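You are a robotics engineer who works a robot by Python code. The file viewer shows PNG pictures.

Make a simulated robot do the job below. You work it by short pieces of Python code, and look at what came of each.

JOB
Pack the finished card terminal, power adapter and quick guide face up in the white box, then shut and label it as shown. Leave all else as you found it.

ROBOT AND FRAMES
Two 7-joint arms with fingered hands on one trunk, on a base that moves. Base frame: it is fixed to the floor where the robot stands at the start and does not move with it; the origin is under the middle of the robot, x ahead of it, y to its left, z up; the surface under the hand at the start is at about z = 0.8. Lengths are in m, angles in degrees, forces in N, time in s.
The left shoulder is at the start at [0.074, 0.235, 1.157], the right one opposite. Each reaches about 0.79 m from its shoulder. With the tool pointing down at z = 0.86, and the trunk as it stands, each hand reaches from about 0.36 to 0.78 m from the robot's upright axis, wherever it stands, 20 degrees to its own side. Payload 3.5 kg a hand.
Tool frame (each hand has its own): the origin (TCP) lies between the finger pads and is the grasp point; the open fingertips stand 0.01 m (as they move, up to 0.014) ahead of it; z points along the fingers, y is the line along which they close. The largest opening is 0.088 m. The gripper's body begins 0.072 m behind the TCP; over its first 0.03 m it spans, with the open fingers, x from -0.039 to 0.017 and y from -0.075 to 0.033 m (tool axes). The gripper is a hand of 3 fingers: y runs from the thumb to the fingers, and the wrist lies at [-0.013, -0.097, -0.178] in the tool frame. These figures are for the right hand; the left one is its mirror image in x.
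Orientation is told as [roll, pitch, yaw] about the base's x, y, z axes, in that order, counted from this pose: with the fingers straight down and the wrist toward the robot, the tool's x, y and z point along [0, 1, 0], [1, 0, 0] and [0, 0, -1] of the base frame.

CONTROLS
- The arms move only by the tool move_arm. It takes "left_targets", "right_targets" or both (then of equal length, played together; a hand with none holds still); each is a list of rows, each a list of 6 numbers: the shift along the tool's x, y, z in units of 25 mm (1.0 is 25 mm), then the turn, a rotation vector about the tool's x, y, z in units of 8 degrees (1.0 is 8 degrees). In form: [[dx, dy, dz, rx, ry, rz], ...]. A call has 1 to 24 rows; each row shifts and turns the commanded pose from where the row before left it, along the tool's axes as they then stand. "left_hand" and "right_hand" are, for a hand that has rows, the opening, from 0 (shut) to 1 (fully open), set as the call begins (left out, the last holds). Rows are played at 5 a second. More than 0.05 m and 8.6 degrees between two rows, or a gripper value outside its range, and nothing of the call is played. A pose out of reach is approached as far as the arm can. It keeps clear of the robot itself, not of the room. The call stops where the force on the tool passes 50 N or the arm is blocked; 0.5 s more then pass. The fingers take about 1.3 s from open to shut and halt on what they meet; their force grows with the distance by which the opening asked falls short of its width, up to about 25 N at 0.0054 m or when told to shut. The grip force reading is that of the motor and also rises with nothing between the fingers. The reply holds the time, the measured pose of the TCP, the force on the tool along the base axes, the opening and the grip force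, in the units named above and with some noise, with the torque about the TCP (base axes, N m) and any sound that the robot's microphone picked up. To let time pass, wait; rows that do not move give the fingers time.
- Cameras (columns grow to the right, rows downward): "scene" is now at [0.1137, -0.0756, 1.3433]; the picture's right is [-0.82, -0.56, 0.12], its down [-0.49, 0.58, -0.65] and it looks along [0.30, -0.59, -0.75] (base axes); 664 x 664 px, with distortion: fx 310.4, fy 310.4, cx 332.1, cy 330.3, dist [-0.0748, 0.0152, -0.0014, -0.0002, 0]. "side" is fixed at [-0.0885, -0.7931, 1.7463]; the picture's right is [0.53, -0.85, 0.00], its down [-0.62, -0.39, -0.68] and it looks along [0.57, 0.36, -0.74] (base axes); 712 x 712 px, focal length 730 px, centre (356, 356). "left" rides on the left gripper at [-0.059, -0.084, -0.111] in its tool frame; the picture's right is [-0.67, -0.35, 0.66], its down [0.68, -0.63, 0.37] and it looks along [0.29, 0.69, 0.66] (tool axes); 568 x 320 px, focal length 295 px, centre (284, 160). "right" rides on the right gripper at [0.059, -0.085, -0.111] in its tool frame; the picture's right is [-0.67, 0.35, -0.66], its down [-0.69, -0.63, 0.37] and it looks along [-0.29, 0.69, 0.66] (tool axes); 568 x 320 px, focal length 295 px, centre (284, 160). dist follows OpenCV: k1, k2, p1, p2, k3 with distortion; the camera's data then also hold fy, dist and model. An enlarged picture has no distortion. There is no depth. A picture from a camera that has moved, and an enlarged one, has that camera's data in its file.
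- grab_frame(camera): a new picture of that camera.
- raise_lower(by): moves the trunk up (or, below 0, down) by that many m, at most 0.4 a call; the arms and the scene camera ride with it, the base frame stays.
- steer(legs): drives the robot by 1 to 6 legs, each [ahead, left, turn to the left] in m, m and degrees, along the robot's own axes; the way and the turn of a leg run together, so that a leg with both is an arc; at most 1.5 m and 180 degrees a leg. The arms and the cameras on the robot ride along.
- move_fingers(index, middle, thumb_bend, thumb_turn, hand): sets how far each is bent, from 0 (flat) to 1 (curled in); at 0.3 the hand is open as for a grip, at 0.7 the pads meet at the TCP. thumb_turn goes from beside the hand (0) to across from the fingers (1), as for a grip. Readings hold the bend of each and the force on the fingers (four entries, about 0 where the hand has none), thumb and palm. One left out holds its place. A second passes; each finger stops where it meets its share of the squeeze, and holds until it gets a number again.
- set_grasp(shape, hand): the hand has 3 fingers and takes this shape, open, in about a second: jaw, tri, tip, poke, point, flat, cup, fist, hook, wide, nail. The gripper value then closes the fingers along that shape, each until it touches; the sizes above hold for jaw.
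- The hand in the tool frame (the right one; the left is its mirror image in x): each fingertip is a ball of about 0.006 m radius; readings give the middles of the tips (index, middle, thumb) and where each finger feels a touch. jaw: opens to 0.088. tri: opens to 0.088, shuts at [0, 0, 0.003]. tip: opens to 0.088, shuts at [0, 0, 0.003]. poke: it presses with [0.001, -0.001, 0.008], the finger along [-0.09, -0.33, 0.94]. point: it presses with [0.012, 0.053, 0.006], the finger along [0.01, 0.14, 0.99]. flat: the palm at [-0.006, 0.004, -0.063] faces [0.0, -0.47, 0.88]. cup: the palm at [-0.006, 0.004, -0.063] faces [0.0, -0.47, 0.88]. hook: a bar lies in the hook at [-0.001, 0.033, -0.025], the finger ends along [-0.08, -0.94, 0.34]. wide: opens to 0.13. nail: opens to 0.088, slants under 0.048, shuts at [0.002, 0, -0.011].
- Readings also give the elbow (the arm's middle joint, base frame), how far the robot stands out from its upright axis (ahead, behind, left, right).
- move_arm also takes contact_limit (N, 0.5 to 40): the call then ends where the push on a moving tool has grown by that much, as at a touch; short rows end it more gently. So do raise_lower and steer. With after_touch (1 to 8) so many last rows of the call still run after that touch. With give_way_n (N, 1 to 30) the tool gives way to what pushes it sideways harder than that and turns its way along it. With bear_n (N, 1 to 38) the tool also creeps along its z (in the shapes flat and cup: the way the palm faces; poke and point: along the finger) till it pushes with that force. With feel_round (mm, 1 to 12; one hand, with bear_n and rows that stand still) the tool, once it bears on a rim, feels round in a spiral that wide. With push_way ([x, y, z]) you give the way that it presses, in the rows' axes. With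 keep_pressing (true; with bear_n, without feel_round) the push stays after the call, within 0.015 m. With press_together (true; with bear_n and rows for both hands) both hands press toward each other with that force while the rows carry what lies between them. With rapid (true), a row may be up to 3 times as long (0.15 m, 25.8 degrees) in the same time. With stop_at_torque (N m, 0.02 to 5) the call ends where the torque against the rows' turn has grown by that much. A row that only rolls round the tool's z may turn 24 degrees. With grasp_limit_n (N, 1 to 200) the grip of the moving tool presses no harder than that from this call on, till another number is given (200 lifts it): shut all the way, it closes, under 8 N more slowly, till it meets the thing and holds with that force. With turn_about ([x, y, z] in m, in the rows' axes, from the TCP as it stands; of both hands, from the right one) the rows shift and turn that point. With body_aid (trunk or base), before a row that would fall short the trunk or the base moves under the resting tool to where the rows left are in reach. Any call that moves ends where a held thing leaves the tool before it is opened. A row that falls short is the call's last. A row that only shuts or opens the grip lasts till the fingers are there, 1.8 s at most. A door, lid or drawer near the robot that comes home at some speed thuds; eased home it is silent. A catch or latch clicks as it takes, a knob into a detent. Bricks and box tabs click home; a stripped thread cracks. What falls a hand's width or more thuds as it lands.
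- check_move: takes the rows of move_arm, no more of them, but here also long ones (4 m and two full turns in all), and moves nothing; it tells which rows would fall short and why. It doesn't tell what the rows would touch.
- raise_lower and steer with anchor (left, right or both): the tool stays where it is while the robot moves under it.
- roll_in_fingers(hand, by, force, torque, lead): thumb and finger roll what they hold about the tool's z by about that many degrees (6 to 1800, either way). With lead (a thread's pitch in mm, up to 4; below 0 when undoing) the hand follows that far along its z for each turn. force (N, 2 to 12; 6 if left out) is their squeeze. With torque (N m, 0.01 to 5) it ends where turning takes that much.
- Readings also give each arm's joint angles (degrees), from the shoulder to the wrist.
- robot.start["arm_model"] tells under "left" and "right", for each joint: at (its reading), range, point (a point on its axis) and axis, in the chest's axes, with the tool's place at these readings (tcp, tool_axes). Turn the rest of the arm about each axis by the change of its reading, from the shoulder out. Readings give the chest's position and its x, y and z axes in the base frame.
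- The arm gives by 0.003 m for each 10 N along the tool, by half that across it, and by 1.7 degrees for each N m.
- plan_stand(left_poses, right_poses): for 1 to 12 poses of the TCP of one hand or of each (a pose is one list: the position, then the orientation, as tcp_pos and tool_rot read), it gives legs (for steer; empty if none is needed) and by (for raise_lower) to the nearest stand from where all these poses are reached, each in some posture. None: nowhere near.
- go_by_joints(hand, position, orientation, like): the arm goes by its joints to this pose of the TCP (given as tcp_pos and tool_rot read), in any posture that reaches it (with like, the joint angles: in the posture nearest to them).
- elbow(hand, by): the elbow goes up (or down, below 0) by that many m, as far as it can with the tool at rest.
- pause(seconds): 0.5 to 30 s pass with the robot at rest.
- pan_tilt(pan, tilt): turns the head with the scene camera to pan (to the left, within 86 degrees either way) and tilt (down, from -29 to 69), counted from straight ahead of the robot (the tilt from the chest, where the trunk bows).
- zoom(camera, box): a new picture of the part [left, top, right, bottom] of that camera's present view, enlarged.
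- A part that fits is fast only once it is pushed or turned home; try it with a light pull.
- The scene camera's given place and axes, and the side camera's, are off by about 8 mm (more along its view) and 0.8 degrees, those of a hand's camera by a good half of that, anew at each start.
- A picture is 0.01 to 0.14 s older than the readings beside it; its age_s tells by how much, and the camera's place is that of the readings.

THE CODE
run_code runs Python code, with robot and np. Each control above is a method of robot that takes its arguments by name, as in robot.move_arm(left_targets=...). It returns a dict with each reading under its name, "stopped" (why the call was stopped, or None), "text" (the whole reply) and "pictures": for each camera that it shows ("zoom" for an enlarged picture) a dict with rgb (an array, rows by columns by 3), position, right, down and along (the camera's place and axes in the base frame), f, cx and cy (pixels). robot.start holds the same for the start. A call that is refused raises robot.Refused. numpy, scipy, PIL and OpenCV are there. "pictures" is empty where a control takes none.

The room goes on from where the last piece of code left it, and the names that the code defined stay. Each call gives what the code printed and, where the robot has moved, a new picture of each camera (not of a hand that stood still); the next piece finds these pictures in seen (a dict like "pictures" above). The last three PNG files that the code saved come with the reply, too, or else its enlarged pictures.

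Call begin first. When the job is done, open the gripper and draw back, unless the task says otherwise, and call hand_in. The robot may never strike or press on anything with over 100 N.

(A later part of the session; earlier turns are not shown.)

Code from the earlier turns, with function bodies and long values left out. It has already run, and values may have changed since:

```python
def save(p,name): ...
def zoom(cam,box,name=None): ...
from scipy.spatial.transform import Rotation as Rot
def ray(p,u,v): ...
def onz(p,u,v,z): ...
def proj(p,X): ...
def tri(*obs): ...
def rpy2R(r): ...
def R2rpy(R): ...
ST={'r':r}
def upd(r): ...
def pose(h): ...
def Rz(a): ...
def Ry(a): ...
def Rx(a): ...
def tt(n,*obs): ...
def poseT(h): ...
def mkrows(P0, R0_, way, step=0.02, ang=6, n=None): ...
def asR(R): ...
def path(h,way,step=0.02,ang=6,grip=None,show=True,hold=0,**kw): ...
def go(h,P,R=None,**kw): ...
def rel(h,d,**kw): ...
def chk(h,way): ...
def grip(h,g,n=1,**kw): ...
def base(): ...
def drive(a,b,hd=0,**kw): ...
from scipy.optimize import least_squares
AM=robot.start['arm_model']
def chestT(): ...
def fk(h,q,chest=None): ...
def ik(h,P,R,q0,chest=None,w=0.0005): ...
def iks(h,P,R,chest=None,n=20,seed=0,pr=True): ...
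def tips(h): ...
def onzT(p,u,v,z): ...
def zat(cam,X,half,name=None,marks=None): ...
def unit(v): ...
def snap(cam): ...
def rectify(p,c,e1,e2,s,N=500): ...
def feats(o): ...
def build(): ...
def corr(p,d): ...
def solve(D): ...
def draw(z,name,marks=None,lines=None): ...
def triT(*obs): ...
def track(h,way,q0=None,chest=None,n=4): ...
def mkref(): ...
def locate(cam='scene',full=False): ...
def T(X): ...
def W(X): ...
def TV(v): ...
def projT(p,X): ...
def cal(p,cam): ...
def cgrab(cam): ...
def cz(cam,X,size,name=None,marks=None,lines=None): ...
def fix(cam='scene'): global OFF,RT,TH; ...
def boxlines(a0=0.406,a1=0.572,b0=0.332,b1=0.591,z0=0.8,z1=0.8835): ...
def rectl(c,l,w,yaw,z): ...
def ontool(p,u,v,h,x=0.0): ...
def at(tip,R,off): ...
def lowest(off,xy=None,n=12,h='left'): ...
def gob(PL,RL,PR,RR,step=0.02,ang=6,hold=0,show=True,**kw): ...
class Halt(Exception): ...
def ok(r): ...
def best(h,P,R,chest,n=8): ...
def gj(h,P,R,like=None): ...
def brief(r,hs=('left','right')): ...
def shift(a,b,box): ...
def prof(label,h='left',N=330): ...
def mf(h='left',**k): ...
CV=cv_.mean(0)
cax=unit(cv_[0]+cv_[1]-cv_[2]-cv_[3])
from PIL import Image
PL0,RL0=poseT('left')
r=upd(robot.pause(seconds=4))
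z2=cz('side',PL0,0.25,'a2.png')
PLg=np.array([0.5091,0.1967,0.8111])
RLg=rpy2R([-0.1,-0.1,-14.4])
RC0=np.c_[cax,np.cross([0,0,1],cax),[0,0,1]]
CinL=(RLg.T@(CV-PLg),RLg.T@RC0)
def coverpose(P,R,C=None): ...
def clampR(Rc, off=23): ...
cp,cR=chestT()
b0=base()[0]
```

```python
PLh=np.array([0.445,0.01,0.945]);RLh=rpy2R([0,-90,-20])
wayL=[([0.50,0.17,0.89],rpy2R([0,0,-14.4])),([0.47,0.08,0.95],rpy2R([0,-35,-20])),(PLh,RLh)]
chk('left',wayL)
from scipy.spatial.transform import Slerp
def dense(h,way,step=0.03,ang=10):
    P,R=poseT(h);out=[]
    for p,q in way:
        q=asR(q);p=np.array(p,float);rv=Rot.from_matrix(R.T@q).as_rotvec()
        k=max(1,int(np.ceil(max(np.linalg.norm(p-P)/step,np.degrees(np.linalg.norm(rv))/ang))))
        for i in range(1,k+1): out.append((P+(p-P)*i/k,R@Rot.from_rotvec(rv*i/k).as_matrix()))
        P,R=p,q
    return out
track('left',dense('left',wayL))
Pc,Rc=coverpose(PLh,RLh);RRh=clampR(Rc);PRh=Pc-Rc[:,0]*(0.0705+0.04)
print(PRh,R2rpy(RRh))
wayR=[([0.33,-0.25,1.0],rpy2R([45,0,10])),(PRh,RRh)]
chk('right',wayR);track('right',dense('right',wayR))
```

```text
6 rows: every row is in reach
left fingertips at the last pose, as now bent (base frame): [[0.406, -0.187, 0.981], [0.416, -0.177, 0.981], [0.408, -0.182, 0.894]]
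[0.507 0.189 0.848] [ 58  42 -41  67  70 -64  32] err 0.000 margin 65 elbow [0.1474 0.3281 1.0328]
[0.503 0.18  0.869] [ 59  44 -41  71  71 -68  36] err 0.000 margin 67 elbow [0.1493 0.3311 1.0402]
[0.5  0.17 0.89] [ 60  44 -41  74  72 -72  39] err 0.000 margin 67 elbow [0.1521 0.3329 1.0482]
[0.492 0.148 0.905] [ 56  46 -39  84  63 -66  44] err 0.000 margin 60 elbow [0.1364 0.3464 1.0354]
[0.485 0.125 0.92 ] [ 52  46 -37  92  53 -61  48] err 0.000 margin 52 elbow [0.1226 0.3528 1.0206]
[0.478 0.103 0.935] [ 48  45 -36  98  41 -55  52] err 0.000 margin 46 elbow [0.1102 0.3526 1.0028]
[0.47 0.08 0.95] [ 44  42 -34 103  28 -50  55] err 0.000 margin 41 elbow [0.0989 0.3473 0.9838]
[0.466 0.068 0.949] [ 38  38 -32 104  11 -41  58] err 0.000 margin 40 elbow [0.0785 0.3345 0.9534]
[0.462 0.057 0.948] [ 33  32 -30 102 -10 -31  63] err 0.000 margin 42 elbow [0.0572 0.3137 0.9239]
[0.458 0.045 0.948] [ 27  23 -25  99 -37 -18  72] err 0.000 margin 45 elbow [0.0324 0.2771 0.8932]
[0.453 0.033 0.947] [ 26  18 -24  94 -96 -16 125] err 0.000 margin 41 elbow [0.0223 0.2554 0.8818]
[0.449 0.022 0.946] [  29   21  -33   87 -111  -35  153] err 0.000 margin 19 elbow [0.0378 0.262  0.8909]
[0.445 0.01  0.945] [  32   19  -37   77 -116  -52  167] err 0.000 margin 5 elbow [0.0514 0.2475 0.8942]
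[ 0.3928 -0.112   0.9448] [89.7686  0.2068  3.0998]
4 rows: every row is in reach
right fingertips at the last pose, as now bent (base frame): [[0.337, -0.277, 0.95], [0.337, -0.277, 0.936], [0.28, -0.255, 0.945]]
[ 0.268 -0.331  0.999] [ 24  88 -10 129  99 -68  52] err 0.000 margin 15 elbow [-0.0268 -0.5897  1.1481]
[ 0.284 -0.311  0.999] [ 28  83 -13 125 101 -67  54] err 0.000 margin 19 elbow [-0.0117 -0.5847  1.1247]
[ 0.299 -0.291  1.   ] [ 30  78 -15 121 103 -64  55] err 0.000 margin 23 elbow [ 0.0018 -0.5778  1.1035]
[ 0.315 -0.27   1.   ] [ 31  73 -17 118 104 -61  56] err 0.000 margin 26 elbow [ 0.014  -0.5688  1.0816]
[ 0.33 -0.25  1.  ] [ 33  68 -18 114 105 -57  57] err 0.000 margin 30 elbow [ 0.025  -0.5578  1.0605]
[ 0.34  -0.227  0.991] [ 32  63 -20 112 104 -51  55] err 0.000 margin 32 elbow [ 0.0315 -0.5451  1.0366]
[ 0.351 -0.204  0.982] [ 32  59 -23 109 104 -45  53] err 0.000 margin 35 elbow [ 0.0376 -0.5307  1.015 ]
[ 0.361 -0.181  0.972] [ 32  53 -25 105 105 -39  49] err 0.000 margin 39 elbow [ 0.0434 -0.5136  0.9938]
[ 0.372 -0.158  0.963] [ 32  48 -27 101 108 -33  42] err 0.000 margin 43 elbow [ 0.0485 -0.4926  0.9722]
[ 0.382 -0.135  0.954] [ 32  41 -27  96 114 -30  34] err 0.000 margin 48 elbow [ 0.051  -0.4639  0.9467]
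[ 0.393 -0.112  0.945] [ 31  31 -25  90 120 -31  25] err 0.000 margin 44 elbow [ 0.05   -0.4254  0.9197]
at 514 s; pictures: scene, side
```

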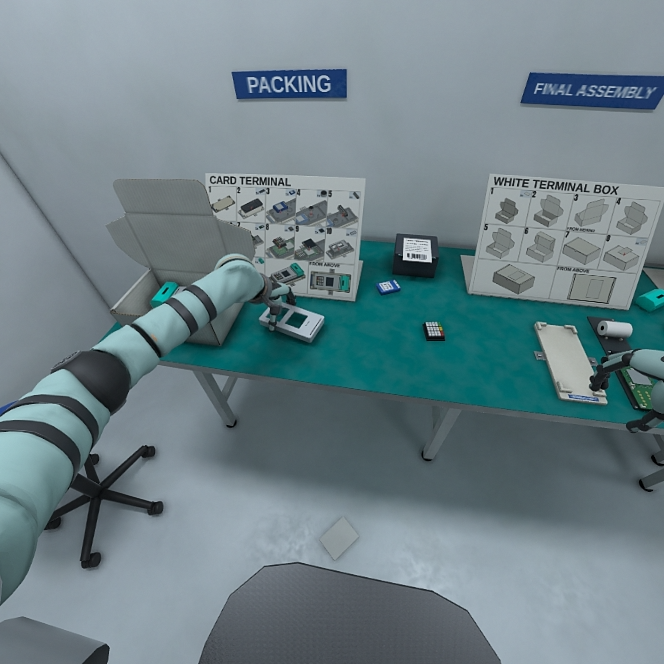

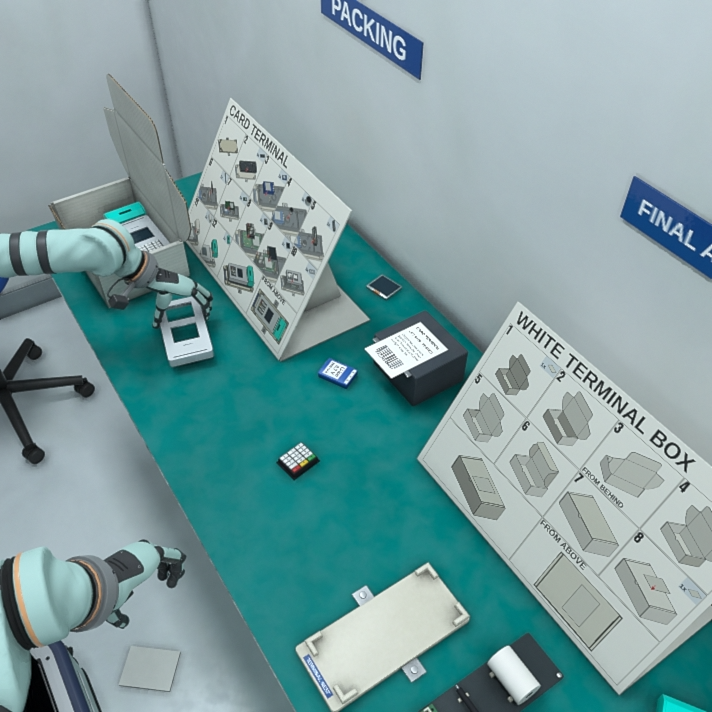

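```python
PLh=np.array([0.46,0.01,0.93]);RLh=rpy2R([0,-60,-20])
wayL=[([0.50,0.17,0.88],rpy2R([0,0,-14.4])),([0.48,0.08,0.92],rpy2R([0,-30,-20])),(PLh,RLh)]
r=ok(path('left',wayL,step=0.012,ang=4))
print(r['left_fingertips'])
def coverlines(Pc,Rc,L=0.141,Wd=0.0766,H=0.014):
    c=[(-1,-1),(1,-1),(1,1),(-1,1),(-1,-1)]
    return [[Pc+Rc@[L/2*i,Wd/2*j,-h] for i,j in c] for h in (0,H)]
upd(robot.pan_tilt(pan=5,tilt=42))
Pc,Rc=coverpose(*poseT('left'))
zs=cz('scene',Pc,0.25,'a1.png',lines=coverlines(Pc,Rc));zd=cz('side',Pc,0.25,'a2.png',lines=coverlines(Pc,Rc))
```

```text
t=519.4 stopped=None
 l T[0.46   0.0084 0.9304] rpyT[  0.  -59.9 -19.6] F_T[-0.3  0.5  0.3] gap 0.0734 gf 10.4 ff [8.3, 4.9, 0.1, 0.0, 13.5, 0.1] J[ 27  14 -22  96 -26 -19  54]
[[-0.005, 0.0336, 0.0024], [0.0093, 0.0346, 0.0051], [-0.0003, -0.0505, 0.0009]]
at 520 s; pictures: scene, left, side, a1.png, a2.png
```

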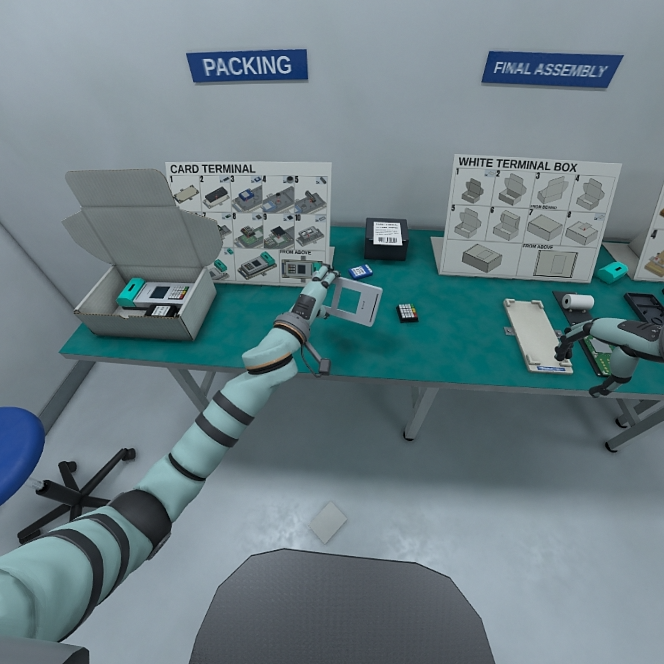

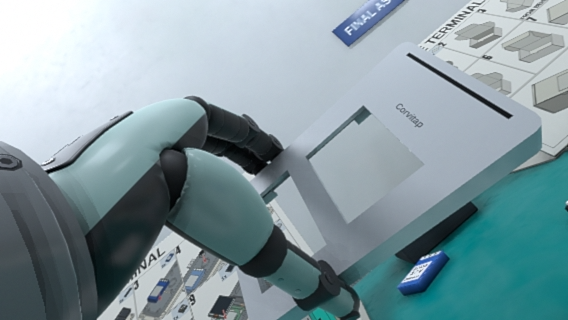

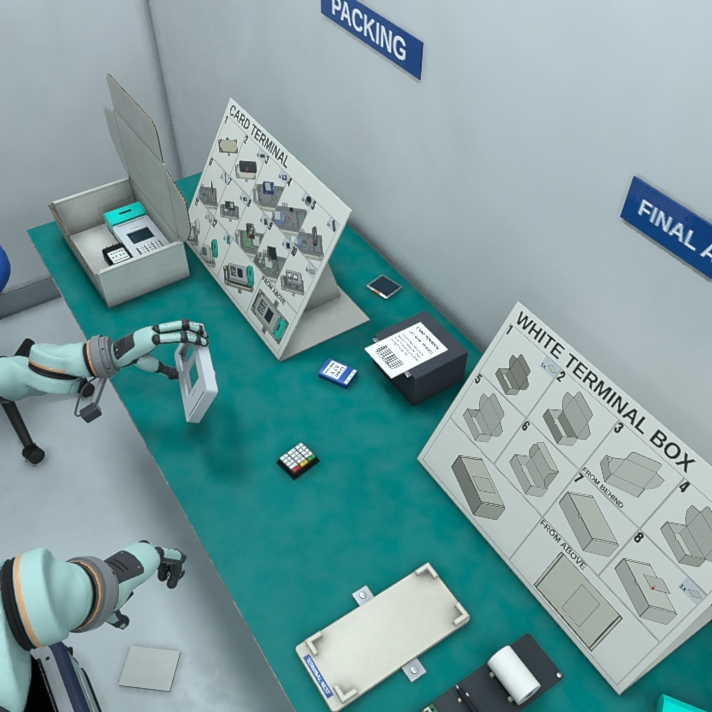

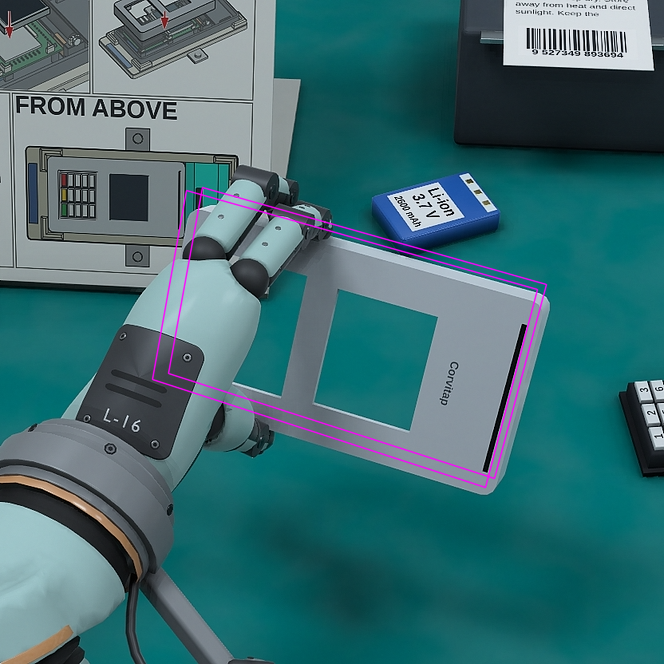

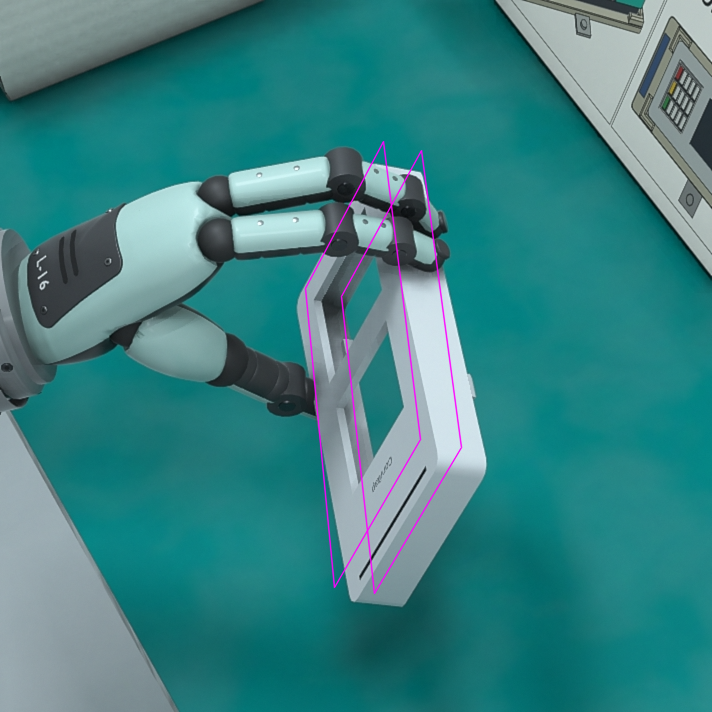

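```python
uv=[(281,370),(416,336),(439,418),(300,451),(298,526),(476,484)]
M=np.array([onzT(z2,u,v,0.8338) for u,v in uv]);Pc0,Rc0=coverpose(np.array([0.5103,0.1989,0.8264]),rpy2R([-0.1,-0.2,-14.4]))
Mc=(M-Pc0)@Rc0;print(Mc.round(4))
def fitpose(obs,P0,R0):
    def f(x):
        R=R0@Rot.from_rotvec(x[3:]).as_matrix();o=[]
        for p,m,u in obs: o+=list((np.array(projT(p,P0+x[:3]+R@m))-u)/p['f']*np.linalg.norm(W(P0)-p['position'])*1000)
        return o
    s=least_squares(f,np.zeros(6));print('res mm',np.round(s.fun,1));return P0+s.x[:3],R0@Rot.from_rotvec(s.x[3:]).as_matrix()
pl=cgrab('left')
Mc[:,2]=0
obs=[(zs,Mc[i],u) for i,u in enumerate([(313,403),(341,290),(437,317),(410,431),(486,471),(524,324)])]
obs+=[(zd,Mc[i],u) for i,u in [(2,(404,408)),(3,(358,484)),(4,(361,578)),(5,(426,468))]]
obs+=[(pl,Mc[i],u) for i,u in [(1,(305,157)),(2,(364,106)),(3,(426,165)),(4,(511,116)),(5,(408,54))]]
Pc1,Rc1=fitpose(obs,Pc,Rc);print(Pc1-Pc,np.degrees(Rot.from_matrix(Rc.T@Rc1).as_rotvec()))
draw(zs,'a1.png',lines=coverlines(Pc1,Rc1));draw(zd,'a2.png',lines=coverlines(Pc1,Rc1));draw(pl,'a3.png',lines=coverlines(Pc1,Rc1))
```

```text
[[-0.0014  0.0251 -0.0001]
 [ 0.0006 -0.0202 -0.0002]
 [-0.0397 -0.0206 -0.0002]
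 [-0.0405  0.025  -0.0001]
 [-0.0734  0.0309 -0.0001]
 [-0.0729 -0.0265 -0.0002]]
res mm [ 0.4 -1.3 -2.3 -1.8 -0.2 -1.2 -0.2 -0.9  0.8 -1.   1.  -0.3 -0.6 -1.8 -1.7  2.3 -0.2 -0.4 -0.7 -0.1  0.6  1.   0.3  0.5  0.1  0.1  1.7  0.5  1.7
  0.1]
[ 0.0026  0.0037 -0.0028] [-0.422  -3.8918 -0.747 ]
at 520 s; pictures: a1.png, a2.png, a3.png
```

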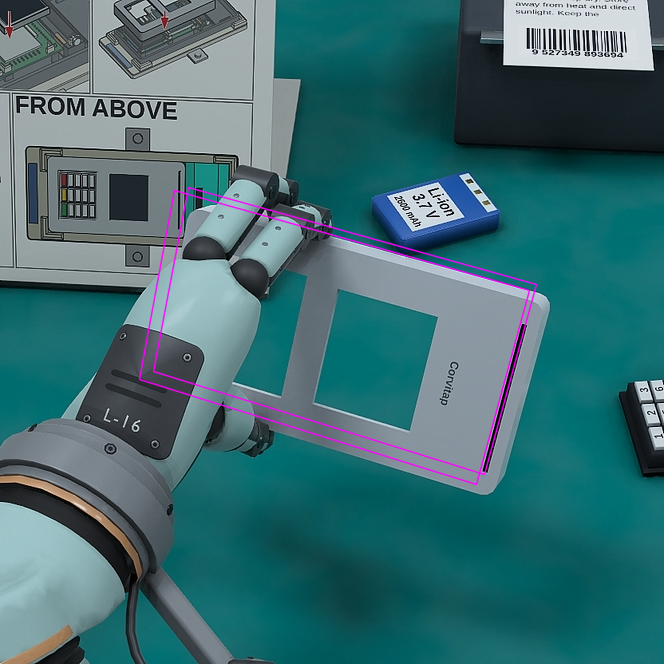

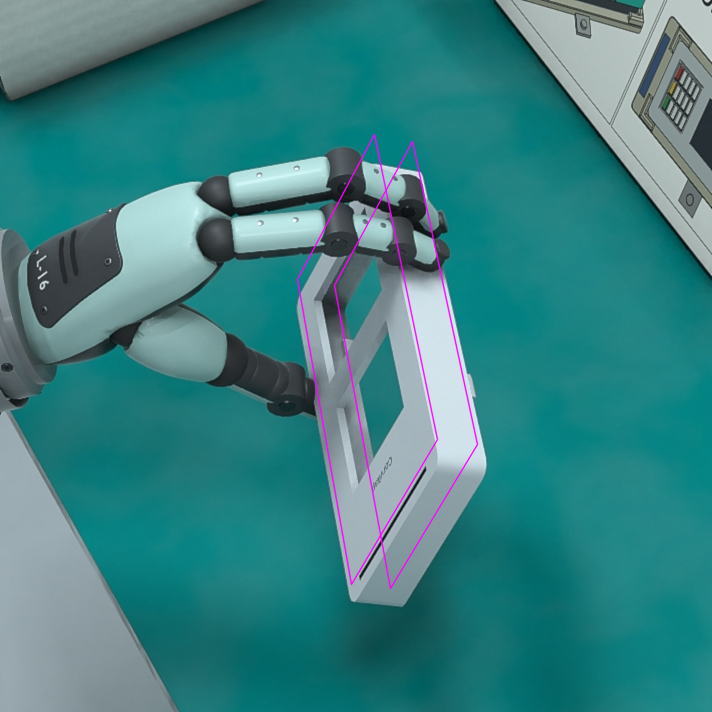

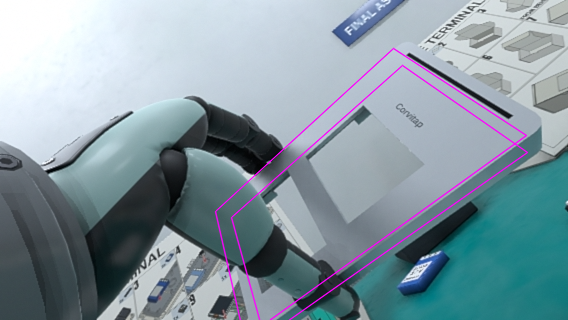

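```python
sh=np.array([-0.0075,0.002,0]);Mc=Mc-sh;Pc1=Pc1+Rc1@sh
P,R=poseT('left');CinL=(R.T@(Pc1-P),R.T@Rc1)
Rv=Ry(-30)@rpy2R([90,0,0])
r=ok(path('right',[([0.30,-0.28,1.02],rpy2R([45,0,10])),([0.27,-0.2,1.03],Rv)]))
upd(robot.pan_tilt(pan=-15,tilt=42))
ims=[]
for i,t in [(0.40,0.5),(0.47,0.6),(0.5,0.75),(0.55,0.85)]:
    mf('right',index=i,middle=i,thumb_bend=t,thumb_turn=1.0);ims.append(prof(f'{i},{t}','right',400))
Image.fromarray(np.vstack([np.hstack(ims[:2]),np.hstack(ims[2:])])).save('a1.png')
```

```text
t=524.2 stopped=None
 r T[ 0.2713 -0.1995  1.0287] rpyT[ 90.2 -30.5  -0.6] F_T[0.3 0.3 0.4] gap 0.0476 gf 0.1 ff [0.1, 0.0, 0.0, 0.0, 0.0, 0.0] J[  6  25   2 117 131 -48   3]
0.4,0.5 [[0.0047, 0.0385, 0.0045], [-0.009, 0.039, 0.0035], [-0.0007, -0.0283, 0.0019]] [0.4, 0.4, 0.49, 1.0] [0.0, 0.0, 0.0, 0.0, 0.0, 0.1]
0.47,0.6 [[0.0046, 0.0311, 0.0037], [-0.0092, 0.0316, 0.0031], [-0.0008, -0.0177, 0.0021]] [0.47, 0.47, 0.59, 1.0] [0.0, 0.0, 0.0, 0.0, 0.1, 0.0]
0.5,0.75 [[0.0052, 0.0277, 0.0036], [-0.0089, 0.0279, 0.0036], [0.0011, 0.0012, 0.0]] [0.49, 0.5, 0.77, 1.0] [0.1, 0.1, 0.1, 0.0, 0.0, 0.0]
0.55,0.85 [[0.0046, 0.0228, 0.004], [-0.0089, 0.0218, 0.0041], [0.0053, 0.0166, -0.0084]] [0.55, 0.55, 0.85, 1.0] [0.0, 0.0, 0.1, 0.0, 0.1, 0.1]
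at 532 s; pictures: scene, right, side, a1.png
```

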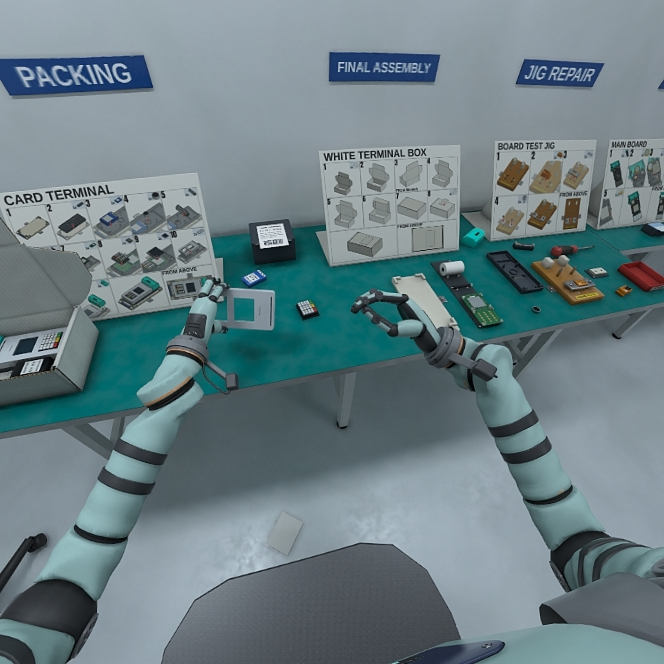

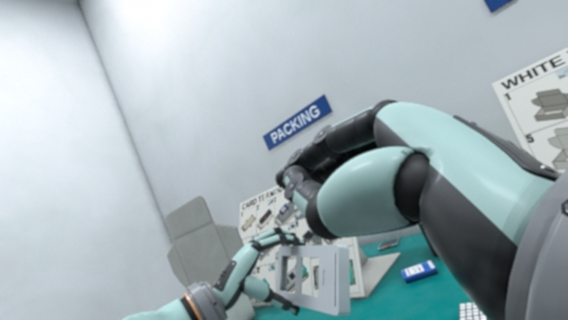

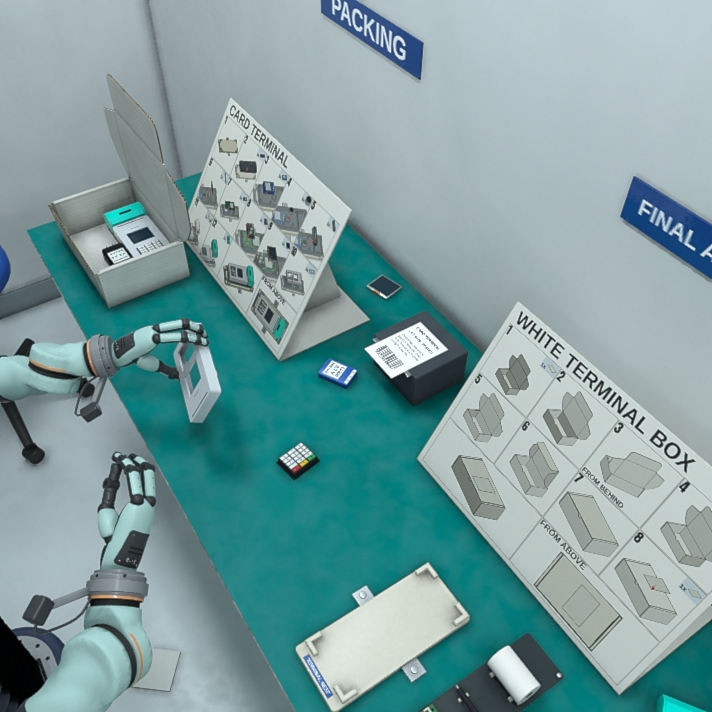

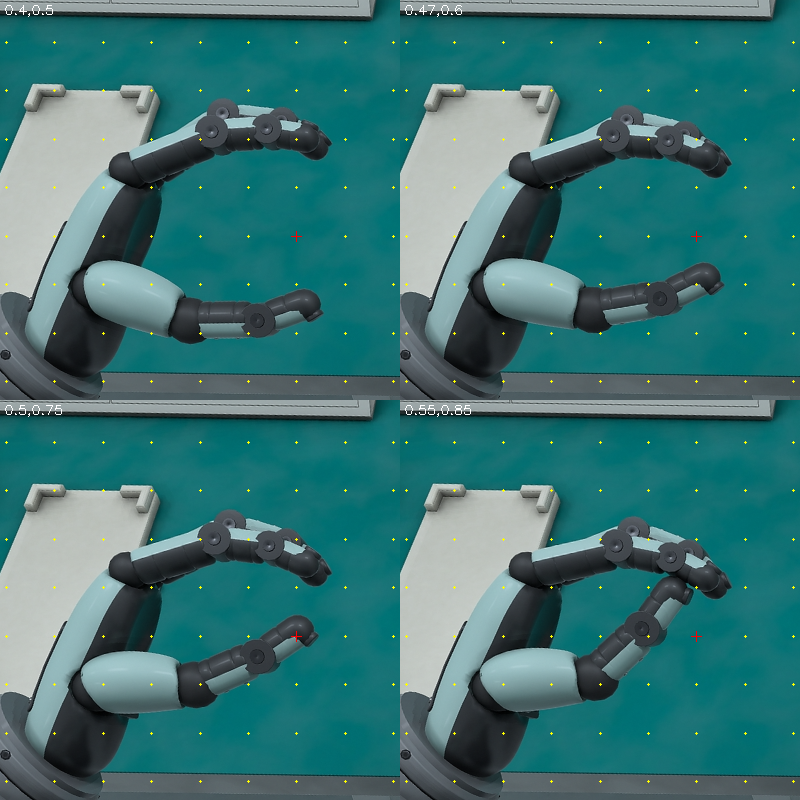

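```python
import os,glob,time
fs=sorted(glob.glob('*.png'),key=os.path.getmtime)
print(os.getcwd());print([(f,Image.open(f).size) for f in fs])
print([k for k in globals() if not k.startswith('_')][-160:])
```

```text
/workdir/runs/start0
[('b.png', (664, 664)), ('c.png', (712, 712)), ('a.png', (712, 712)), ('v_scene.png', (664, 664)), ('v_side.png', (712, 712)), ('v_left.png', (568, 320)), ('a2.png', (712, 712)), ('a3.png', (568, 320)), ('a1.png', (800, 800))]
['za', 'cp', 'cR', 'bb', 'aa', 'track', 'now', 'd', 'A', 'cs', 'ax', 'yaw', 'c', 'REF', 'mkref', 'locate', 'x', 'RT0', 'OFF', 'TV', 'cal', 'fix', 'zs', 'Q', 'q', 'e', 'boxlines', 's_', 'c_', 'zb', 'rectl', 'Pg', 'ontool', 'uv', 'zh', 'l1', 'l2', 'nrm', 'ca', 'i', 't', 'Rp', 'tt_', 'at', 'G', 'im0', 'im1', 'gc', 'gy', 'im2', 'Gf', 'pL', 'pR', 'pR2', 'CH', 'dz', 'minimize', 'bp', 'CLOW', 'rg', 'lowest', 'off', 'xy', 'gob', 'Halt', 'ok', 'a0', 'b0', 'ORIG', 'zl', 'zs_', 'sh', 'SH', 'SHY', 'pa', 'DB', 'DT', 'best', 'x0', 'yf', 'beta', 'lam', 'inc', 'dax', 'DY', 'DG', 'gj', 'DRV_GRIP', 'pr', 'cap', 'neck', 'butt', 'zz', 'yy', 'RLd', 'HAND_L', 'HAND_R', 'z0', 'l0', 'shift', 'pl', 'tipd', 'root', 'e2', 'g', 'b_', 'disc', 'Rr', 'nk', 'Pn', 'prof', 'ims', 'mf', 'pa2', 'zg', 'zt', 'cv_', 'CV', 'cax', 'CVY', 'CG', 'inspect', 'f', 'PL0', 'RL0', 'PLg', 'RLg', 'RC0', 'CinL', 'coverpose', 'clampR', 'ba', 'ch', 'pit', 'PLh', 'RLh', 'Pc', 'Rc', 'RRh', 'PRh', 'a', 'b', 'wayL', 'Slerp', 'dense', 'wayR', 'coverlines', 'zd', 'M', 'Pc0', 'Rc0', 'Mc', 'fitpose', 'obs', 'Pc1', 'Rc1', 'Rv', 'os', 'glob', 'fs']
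at 532 s; pictures: none, as the robot has not moved
```

```python
ims=[]
for shp in ['poke','point','tip']:
    upd(robot.set_grasp(shape=shp,hand='right'));upd(robot.pause(seconds=0.5));ims.append(prof(shp,'right',330))
    mf('right',index=0.47,thumb_bend=0.6,thumb_turn=1.0);ims.append(prof(shp+' i.47','right',330))
Image.fromarray(np.vstack([np.hstack(ims[0::2]),np.hstack(ims[1::2])])).save('a1.png')
print(ST['r']['left_fingertips'])
```

```text
poke [[0.0022, -0.0004, 0.0013], [-0.0068, -0.0029, -0.0404], [0.0062, -0.0019, -0.0327]] [0.71, 0.93, 1.0, 0.99] [0.0, 0.0, 0.0, 0.0, 0.0, 0.0]
poke i.47 [[0.0054, 0.0251, 0.0045], [-0.0068, -0.0029, -0.0404], [0.0011, -0.0134, 0.0004]] [0.52, 0.93, 0.58, 1.0] [0.1, 0.0, 0.0, 0.0, 0.1, 0.0]
point [[0.0107, 0.0532, -0.0011], [-0.0079, -0.0064, -0.0479], [0.0151, 0.0259, -0.0234]] [0.29, 1.0, 0.98, 0.87] [0.0, 0.1, 0.0, 0.0, 0.0, 0.0]
point i.47 [[0.0052, 0.0309, 0.0026], [-0.0079, -0.0064, -0.0479], [-0.0005, -0.0174, 0.0021]] [0.47, 1.0, 0.6, 1.0] [0.0, 0.0, 0.1, 0.0, 0.1, 0.0]
tip [[0.0013, 0.0476, 0.0021], [-0.0073, -0.0029, -0.04], [-0.0005, -0.05, 0.0011]] [0.31, 0.93, 0.34, 0.98] [0.0, 0.1, 0.0, 0.0, 0.0, 0.0]
tip i.47 [[0.0052, 0.0322, 0.0037], [-0.0073, -0.0029, -0.04], [0.0007, -0.0183, 0.0032]] [0.45, 0.93, 0.61, 1.0] [0.0, 0.0, 0.0, 0.0, 0.0, 0.0]
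[[-0.0054, 0.0339, 0.0035], [0.0096, 0.0336, 0.0027], [0.0004, -0.0523, 0.0013]]
at 544 s; pictures: scene, right, side, a1.png
```

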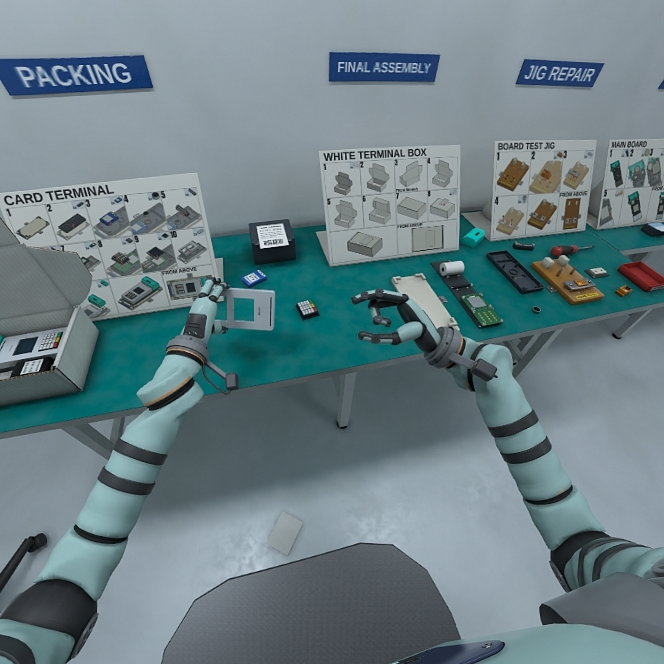

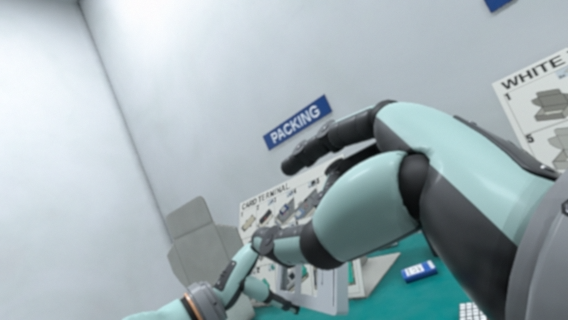

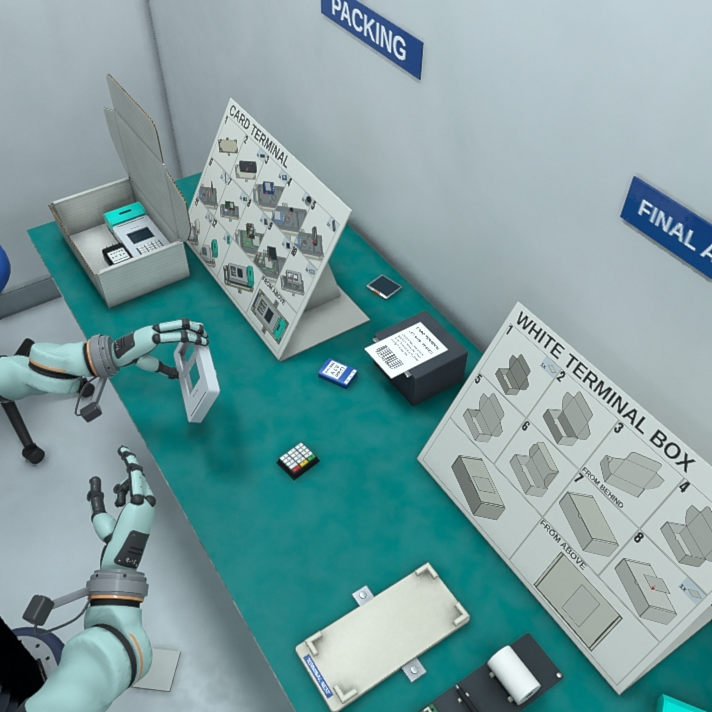

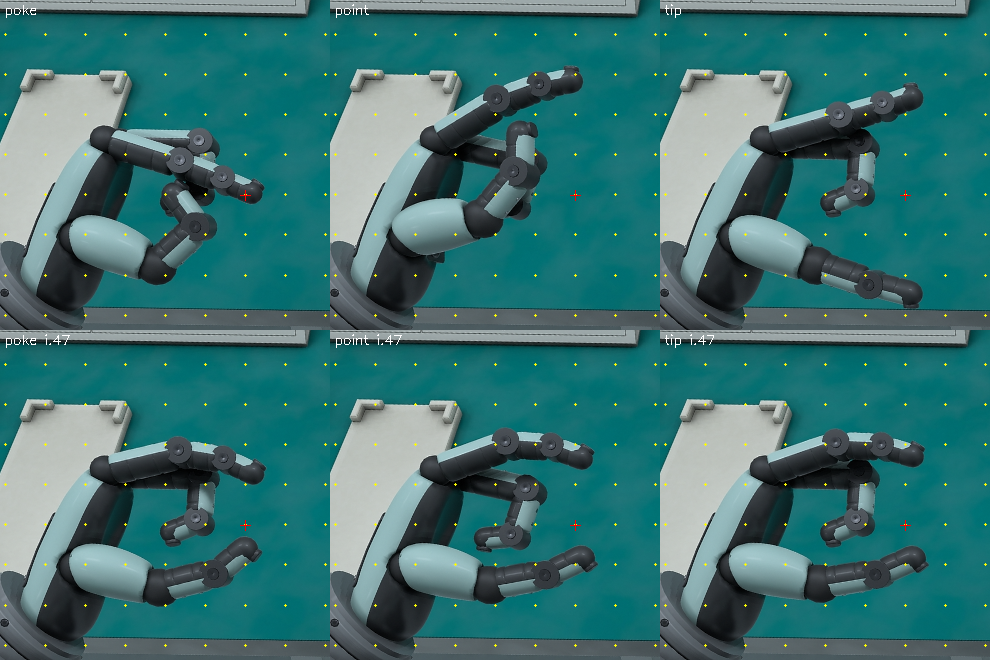

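```python
ims=[]
upd(robot.set_grasp(shape='tip',hand='right'))
mf('right',middle=0.5)
ims.append(prof('tip open, m.5','right',400))
upd(robot.set_grasp(shape='tip',hand='right'))
grip('right',0.5,n=8,grasp_limit_n=200);ims.append(prof('tip .5','right',400))
mf('right',middle=0.5,thumb_bend=0.5);ims.append(prof('m.5 t.5','right',400))
mf('right',thumb_bend=0.81);ims.append(prof('t.81','right',400))
Image.fromarray(np.vstack([np.hstack(ims[:2]),np.hstack(ims[2:])])).save('a1.png')
```

```text
tip open, m.5 [[0.0003, 0.0481, 0.0021], [-0.0092, 0.0154, -0.0115], [-0.0001, -0.0503, 0.0009]] [0.31, 0.72, 0.3, 0.97] [0.0, 0.1, 0.0, 0.0, 0.0, 0.1]
t=551.4 stopped=None
 r T[ 0.2715 -0.2     1.0286] rpyT[ 90.3 -30.4  -0.5] F_T[-0.1 -0.2 -0.6] gap 0.0436 gf 0.0 ff [0.1, 0.0, 0.0, 0.0, 0.0, 0.0] J[  6  25   2 117 131 -48   3]
tip .5 [[0.0002, 0.0282, 0.0042], [-0.008, -0.0031, -0.0404], [0.0003, -0.0285, 0.0021]] [0.49, 0.93, 0.51, 1.0] [0.1, 0.0, 0.0, 0.0, 0.0, 0.0]
m.5 t.5 [[-0.0001, 0.0295, 0.0037], [-0.0097, 0.0223, -0.0016], [0.0003, -0.0285, 0.0021]] [0.49, 0.58, 0.52, 1.0] [0.0, 0.1, 0.0, 0.1, 0.1, 0.1]
t.81 [[-0.0003, 0.028, 0.0033], [-0.0104, 0.0277, 0.0041], [0.0055, 0.0101, -0.0053]] [0.49, 0.5, 0.8, 1.0] [0.1, 0.0, 0.0, 0.0, 0.0, 0.0]
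at 555 s; pictures: scene, right, side, a1.png
```

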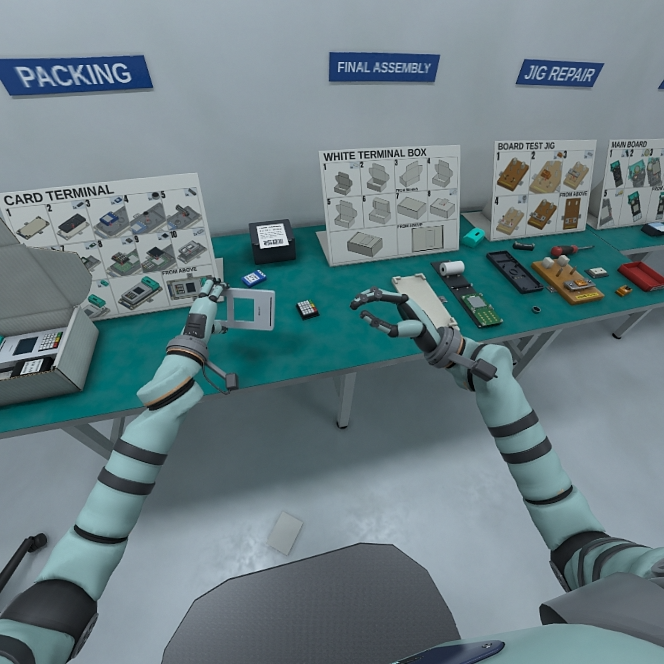

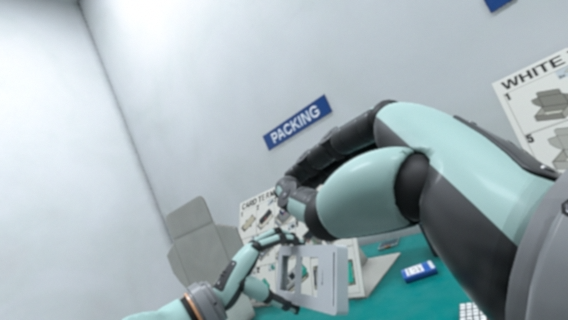

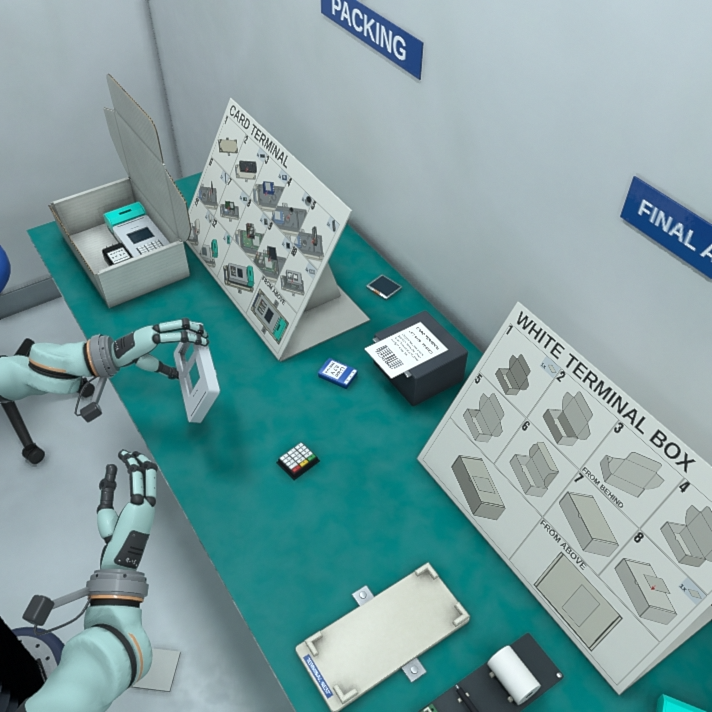

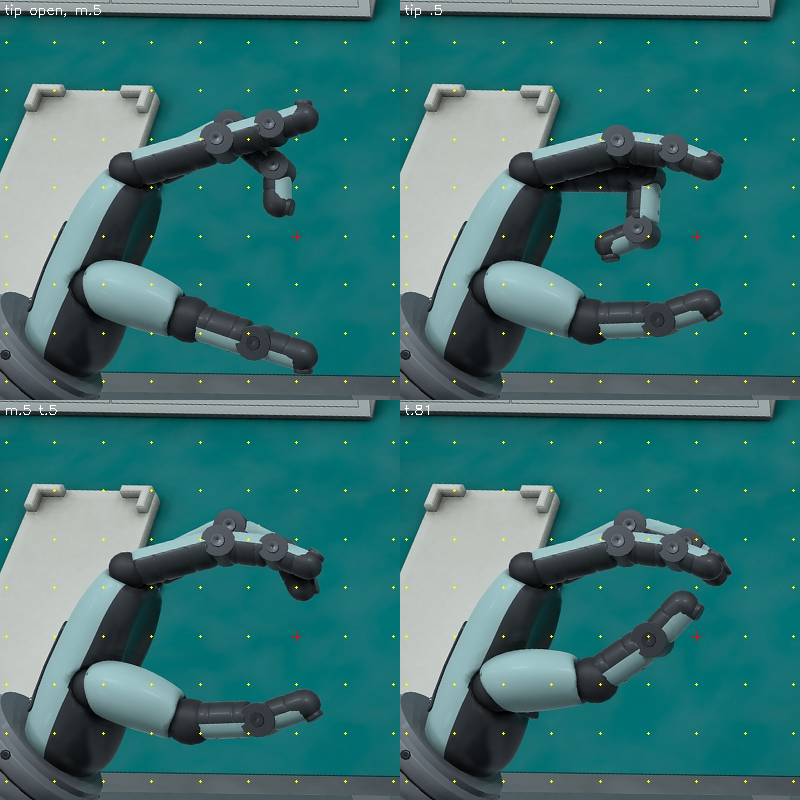

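```python
ims=[]
for shp in ['flat','nail','wide','point']:
    upd(robot.set_grasp(shape=shp,hand='right'))
    for g in ([0.6,0.2] if shp!='wide' else [0.6,0.35]):
        try:
            upd(robot.move_arm(right_targets=[[0]*6]*8,right_hand=g));ims.append(prof(f'{shp} {g}','right',300))
        except robot.Refused as e: print(e);ims.append(np.zeros((300,300,3),np.uint8))
Image.fromarray(np.vstack([np.hstack(ims[0::2]),np.hstack(ims[1::2])])).save('a1.png')
```

```text
flat 0.6 [[0.0085, 0.0797, -0.0198], [-0.0093, 0.0887, -0.0163], [0.0342, 0.0468, -0.0396]] [0.0, 0.0, 0.7, 0.0] [0.0, 0.1, 0.0, 0.0, 0.0, 0.1]
flat 0.2 [[0.0085, 0.0797, -0.0198], [-0.0093, 0.0887, -0.0163], [0.0342, 0.0468, -0.0396]] [0.0, 0.0, 0.7, 0.0] [0.0, 0.0, 0.0, 0.0, 0.0, 0.0]
nail 0.6 [[0.0008, 0.0325, -0.0082], [-0.007, -0.0027, -0.0403], [0.0001, -0.0332, -0.008]] [0.51, 0.93, 0.38, 1.0] [0.0, 0.0, 0.0, 0.0, 0.0, 0.1]
nail 0.2 [[0.0026, 0.0151, -0.0098], [-0.0067, -0.0026, -0.0382], [0.0016, -0.0165, -0.0106]] [0.72, 0.93, 0.5, 1.0] [0.1, 0.0, 0.0, 0.0, 0.0, 0.0]
wide 0.6 [[0.0048, 0.0447, 0.0043], [-0.0097, 0.0445, 0.0025], [-0.0003, -0.0461, 0.0019]] [0.35, 0.34, 0.35, 0.98] [0.0, 0.0, 0.0, 0.1, 0.1, 0.0]
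wide 0.35 [[0.0044, 0.0294, 0.0041], [-0.0093, 0.0279, 0.0027], [-0.0008, -0.029, 0.0022]] [0.49, 0.5, 0.48, 1.0] [0.1, 0.0, 0.1, 0.0, 0.0, 0.1]
point 0.6 [[0.0111, 0.0534, -0.0008], [-0.0087, -0.006, -0.0481], [0.0162, 0.0255, -0.0235]] [0.28, 1.0, 0.99, 0.87] [0.0, 0.1, 0.0, 0.0, 0.0, 0.1]
point 0.2 [[0.0111, 0.0534, -0.0008], [-0.0087, -0.006, -0.0481], [0.0162, 0.0255, -0.0235]] [0.28, 1.0, 0.99, 0.87] [0.1, 0.0, 0.1, 0.0, 0.0, 0.0]
at 596 s; pictures: scene, right, side, a1.png
```

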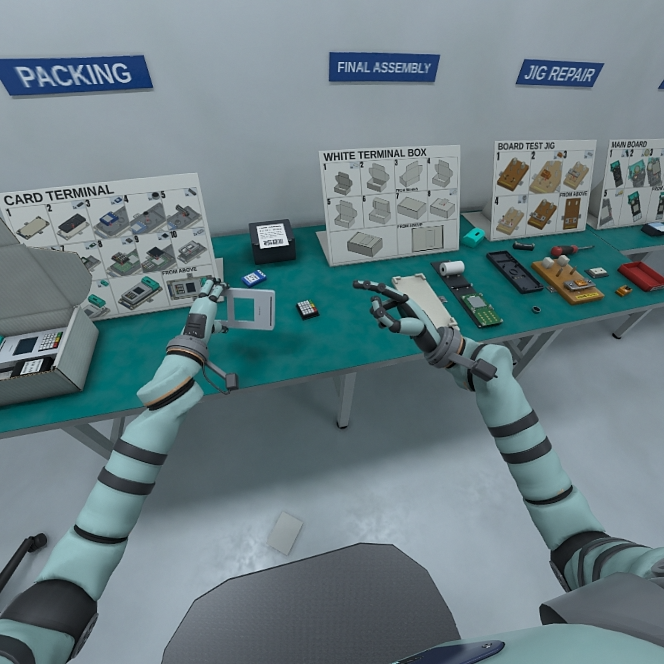

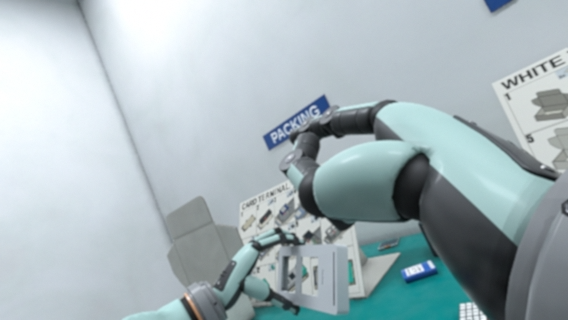

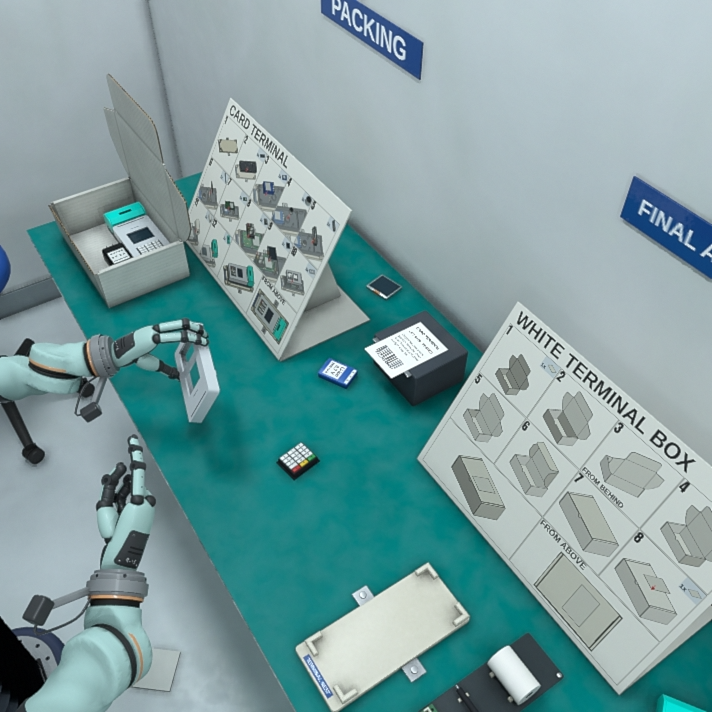

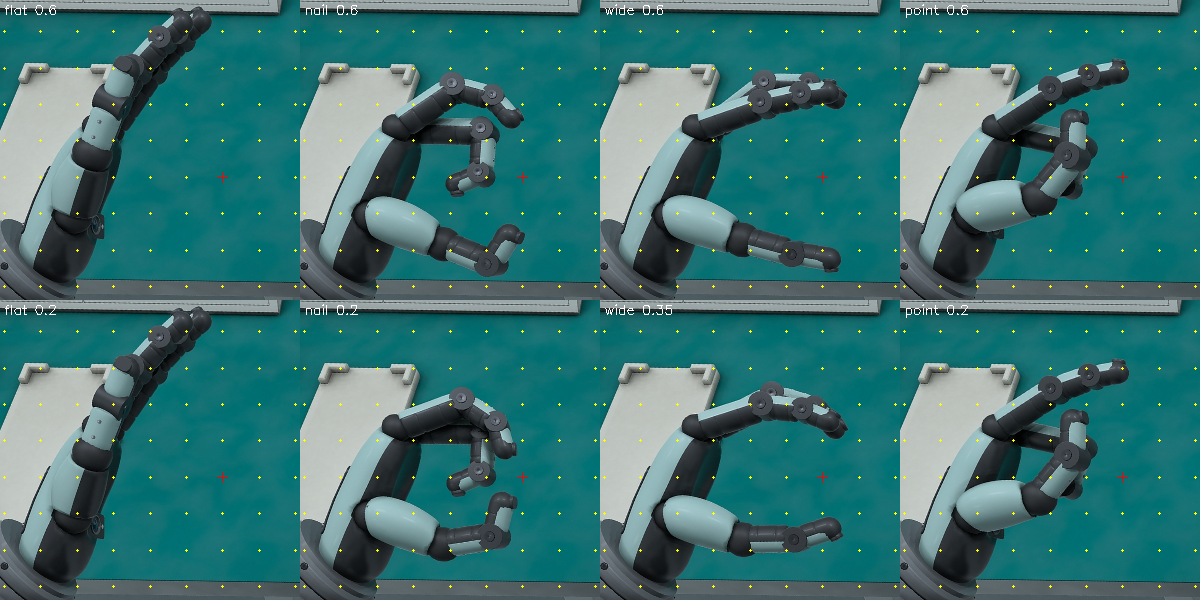

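```python
upd(robot.set_grasp(shape='jaw',hand='right'))
mf('right',index=0.47,middle=0.47,thumb_bend=0.3,thumb_turn=1.0);print(ST['r']['right_fingertips'])
upd(robot.pan_tilt(pan=3,tilt=42))
def plate_in_tool(th=3,C=(0.031,0.0037),s=0.031,L=0.141,t=0.0035,x=0.003):
    c,sn=np.cos(np.radians(th)),np.sin(np.radians(th));d=np.array([0,sn,c]);n=np.array([0,c,-sn])
    return np.r_[x,C]-(t+0.006)*n+(L/2-s)*d,np.c_[d,np.cross(-n,d),-n]
CinR=plate_in_tool()
def handfor(Pc,Rc,C): R=Rc@C[1].T;return Pc-R@C[0],R
Pc,Rc=coverpose(*poseT('left'));PRh,RRh=handfor(Pc,Rc,CinR);print(PRh,R2rpy(RRh))
pre=PRh-Rc[:,0]*0.07-Rc[:,2]*0.02
way=[([0.33,-0.2,1.0],RRh),(pre,RRh)]
chk('right',way+[(PRh,RRh)])
r=ok(path('right',way))
coverlines.__defaults__=(0.141,0.0766,0.016)
zs=cz('scene',Pc,0.25,'a1.png',lines=coverlines(Pc,Rc));zd=cz('side',Pc,0.25,'a2.png',lines=coverlines(Pc,Rc));pl=cgrab('left');pr_=cgrab('right');draw(pr_,'a3.png',lines=coverlines(Pc,Rc))
```

```text
[[0.0047, 0.0313, 0.0046], [-0.0087, 0.0301, 0.0035], [-0.0002, -0.0502, 0.001]]
[ 0.4141 -0.0487  0.9359] [ 94.5397  29.6949 -11.5362]
6 rows: every row is in reach
right fingertips at the last pose, as now bent (base frame): [[0.379, -0.234, 0.924], [0.374, -0.229, 0.912], [0.319, -0.192, 0.96]]
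t=604.6 stopped=None
 r T[ 0.4091 -0.1203  0.9234] rpyT[ 94.2  30.  -11.7] F_T[ 0.3 -0.5  0.3] gap 0.0669 gf 0.1 ff [0.1, 0.0, 0.1, 0.0, 0.0, 0.1] J[ 27  30 -24 100  62 -34 107]
at 605 s; pictures: scene, right, side, a1.png, a2.png, a3.png
```

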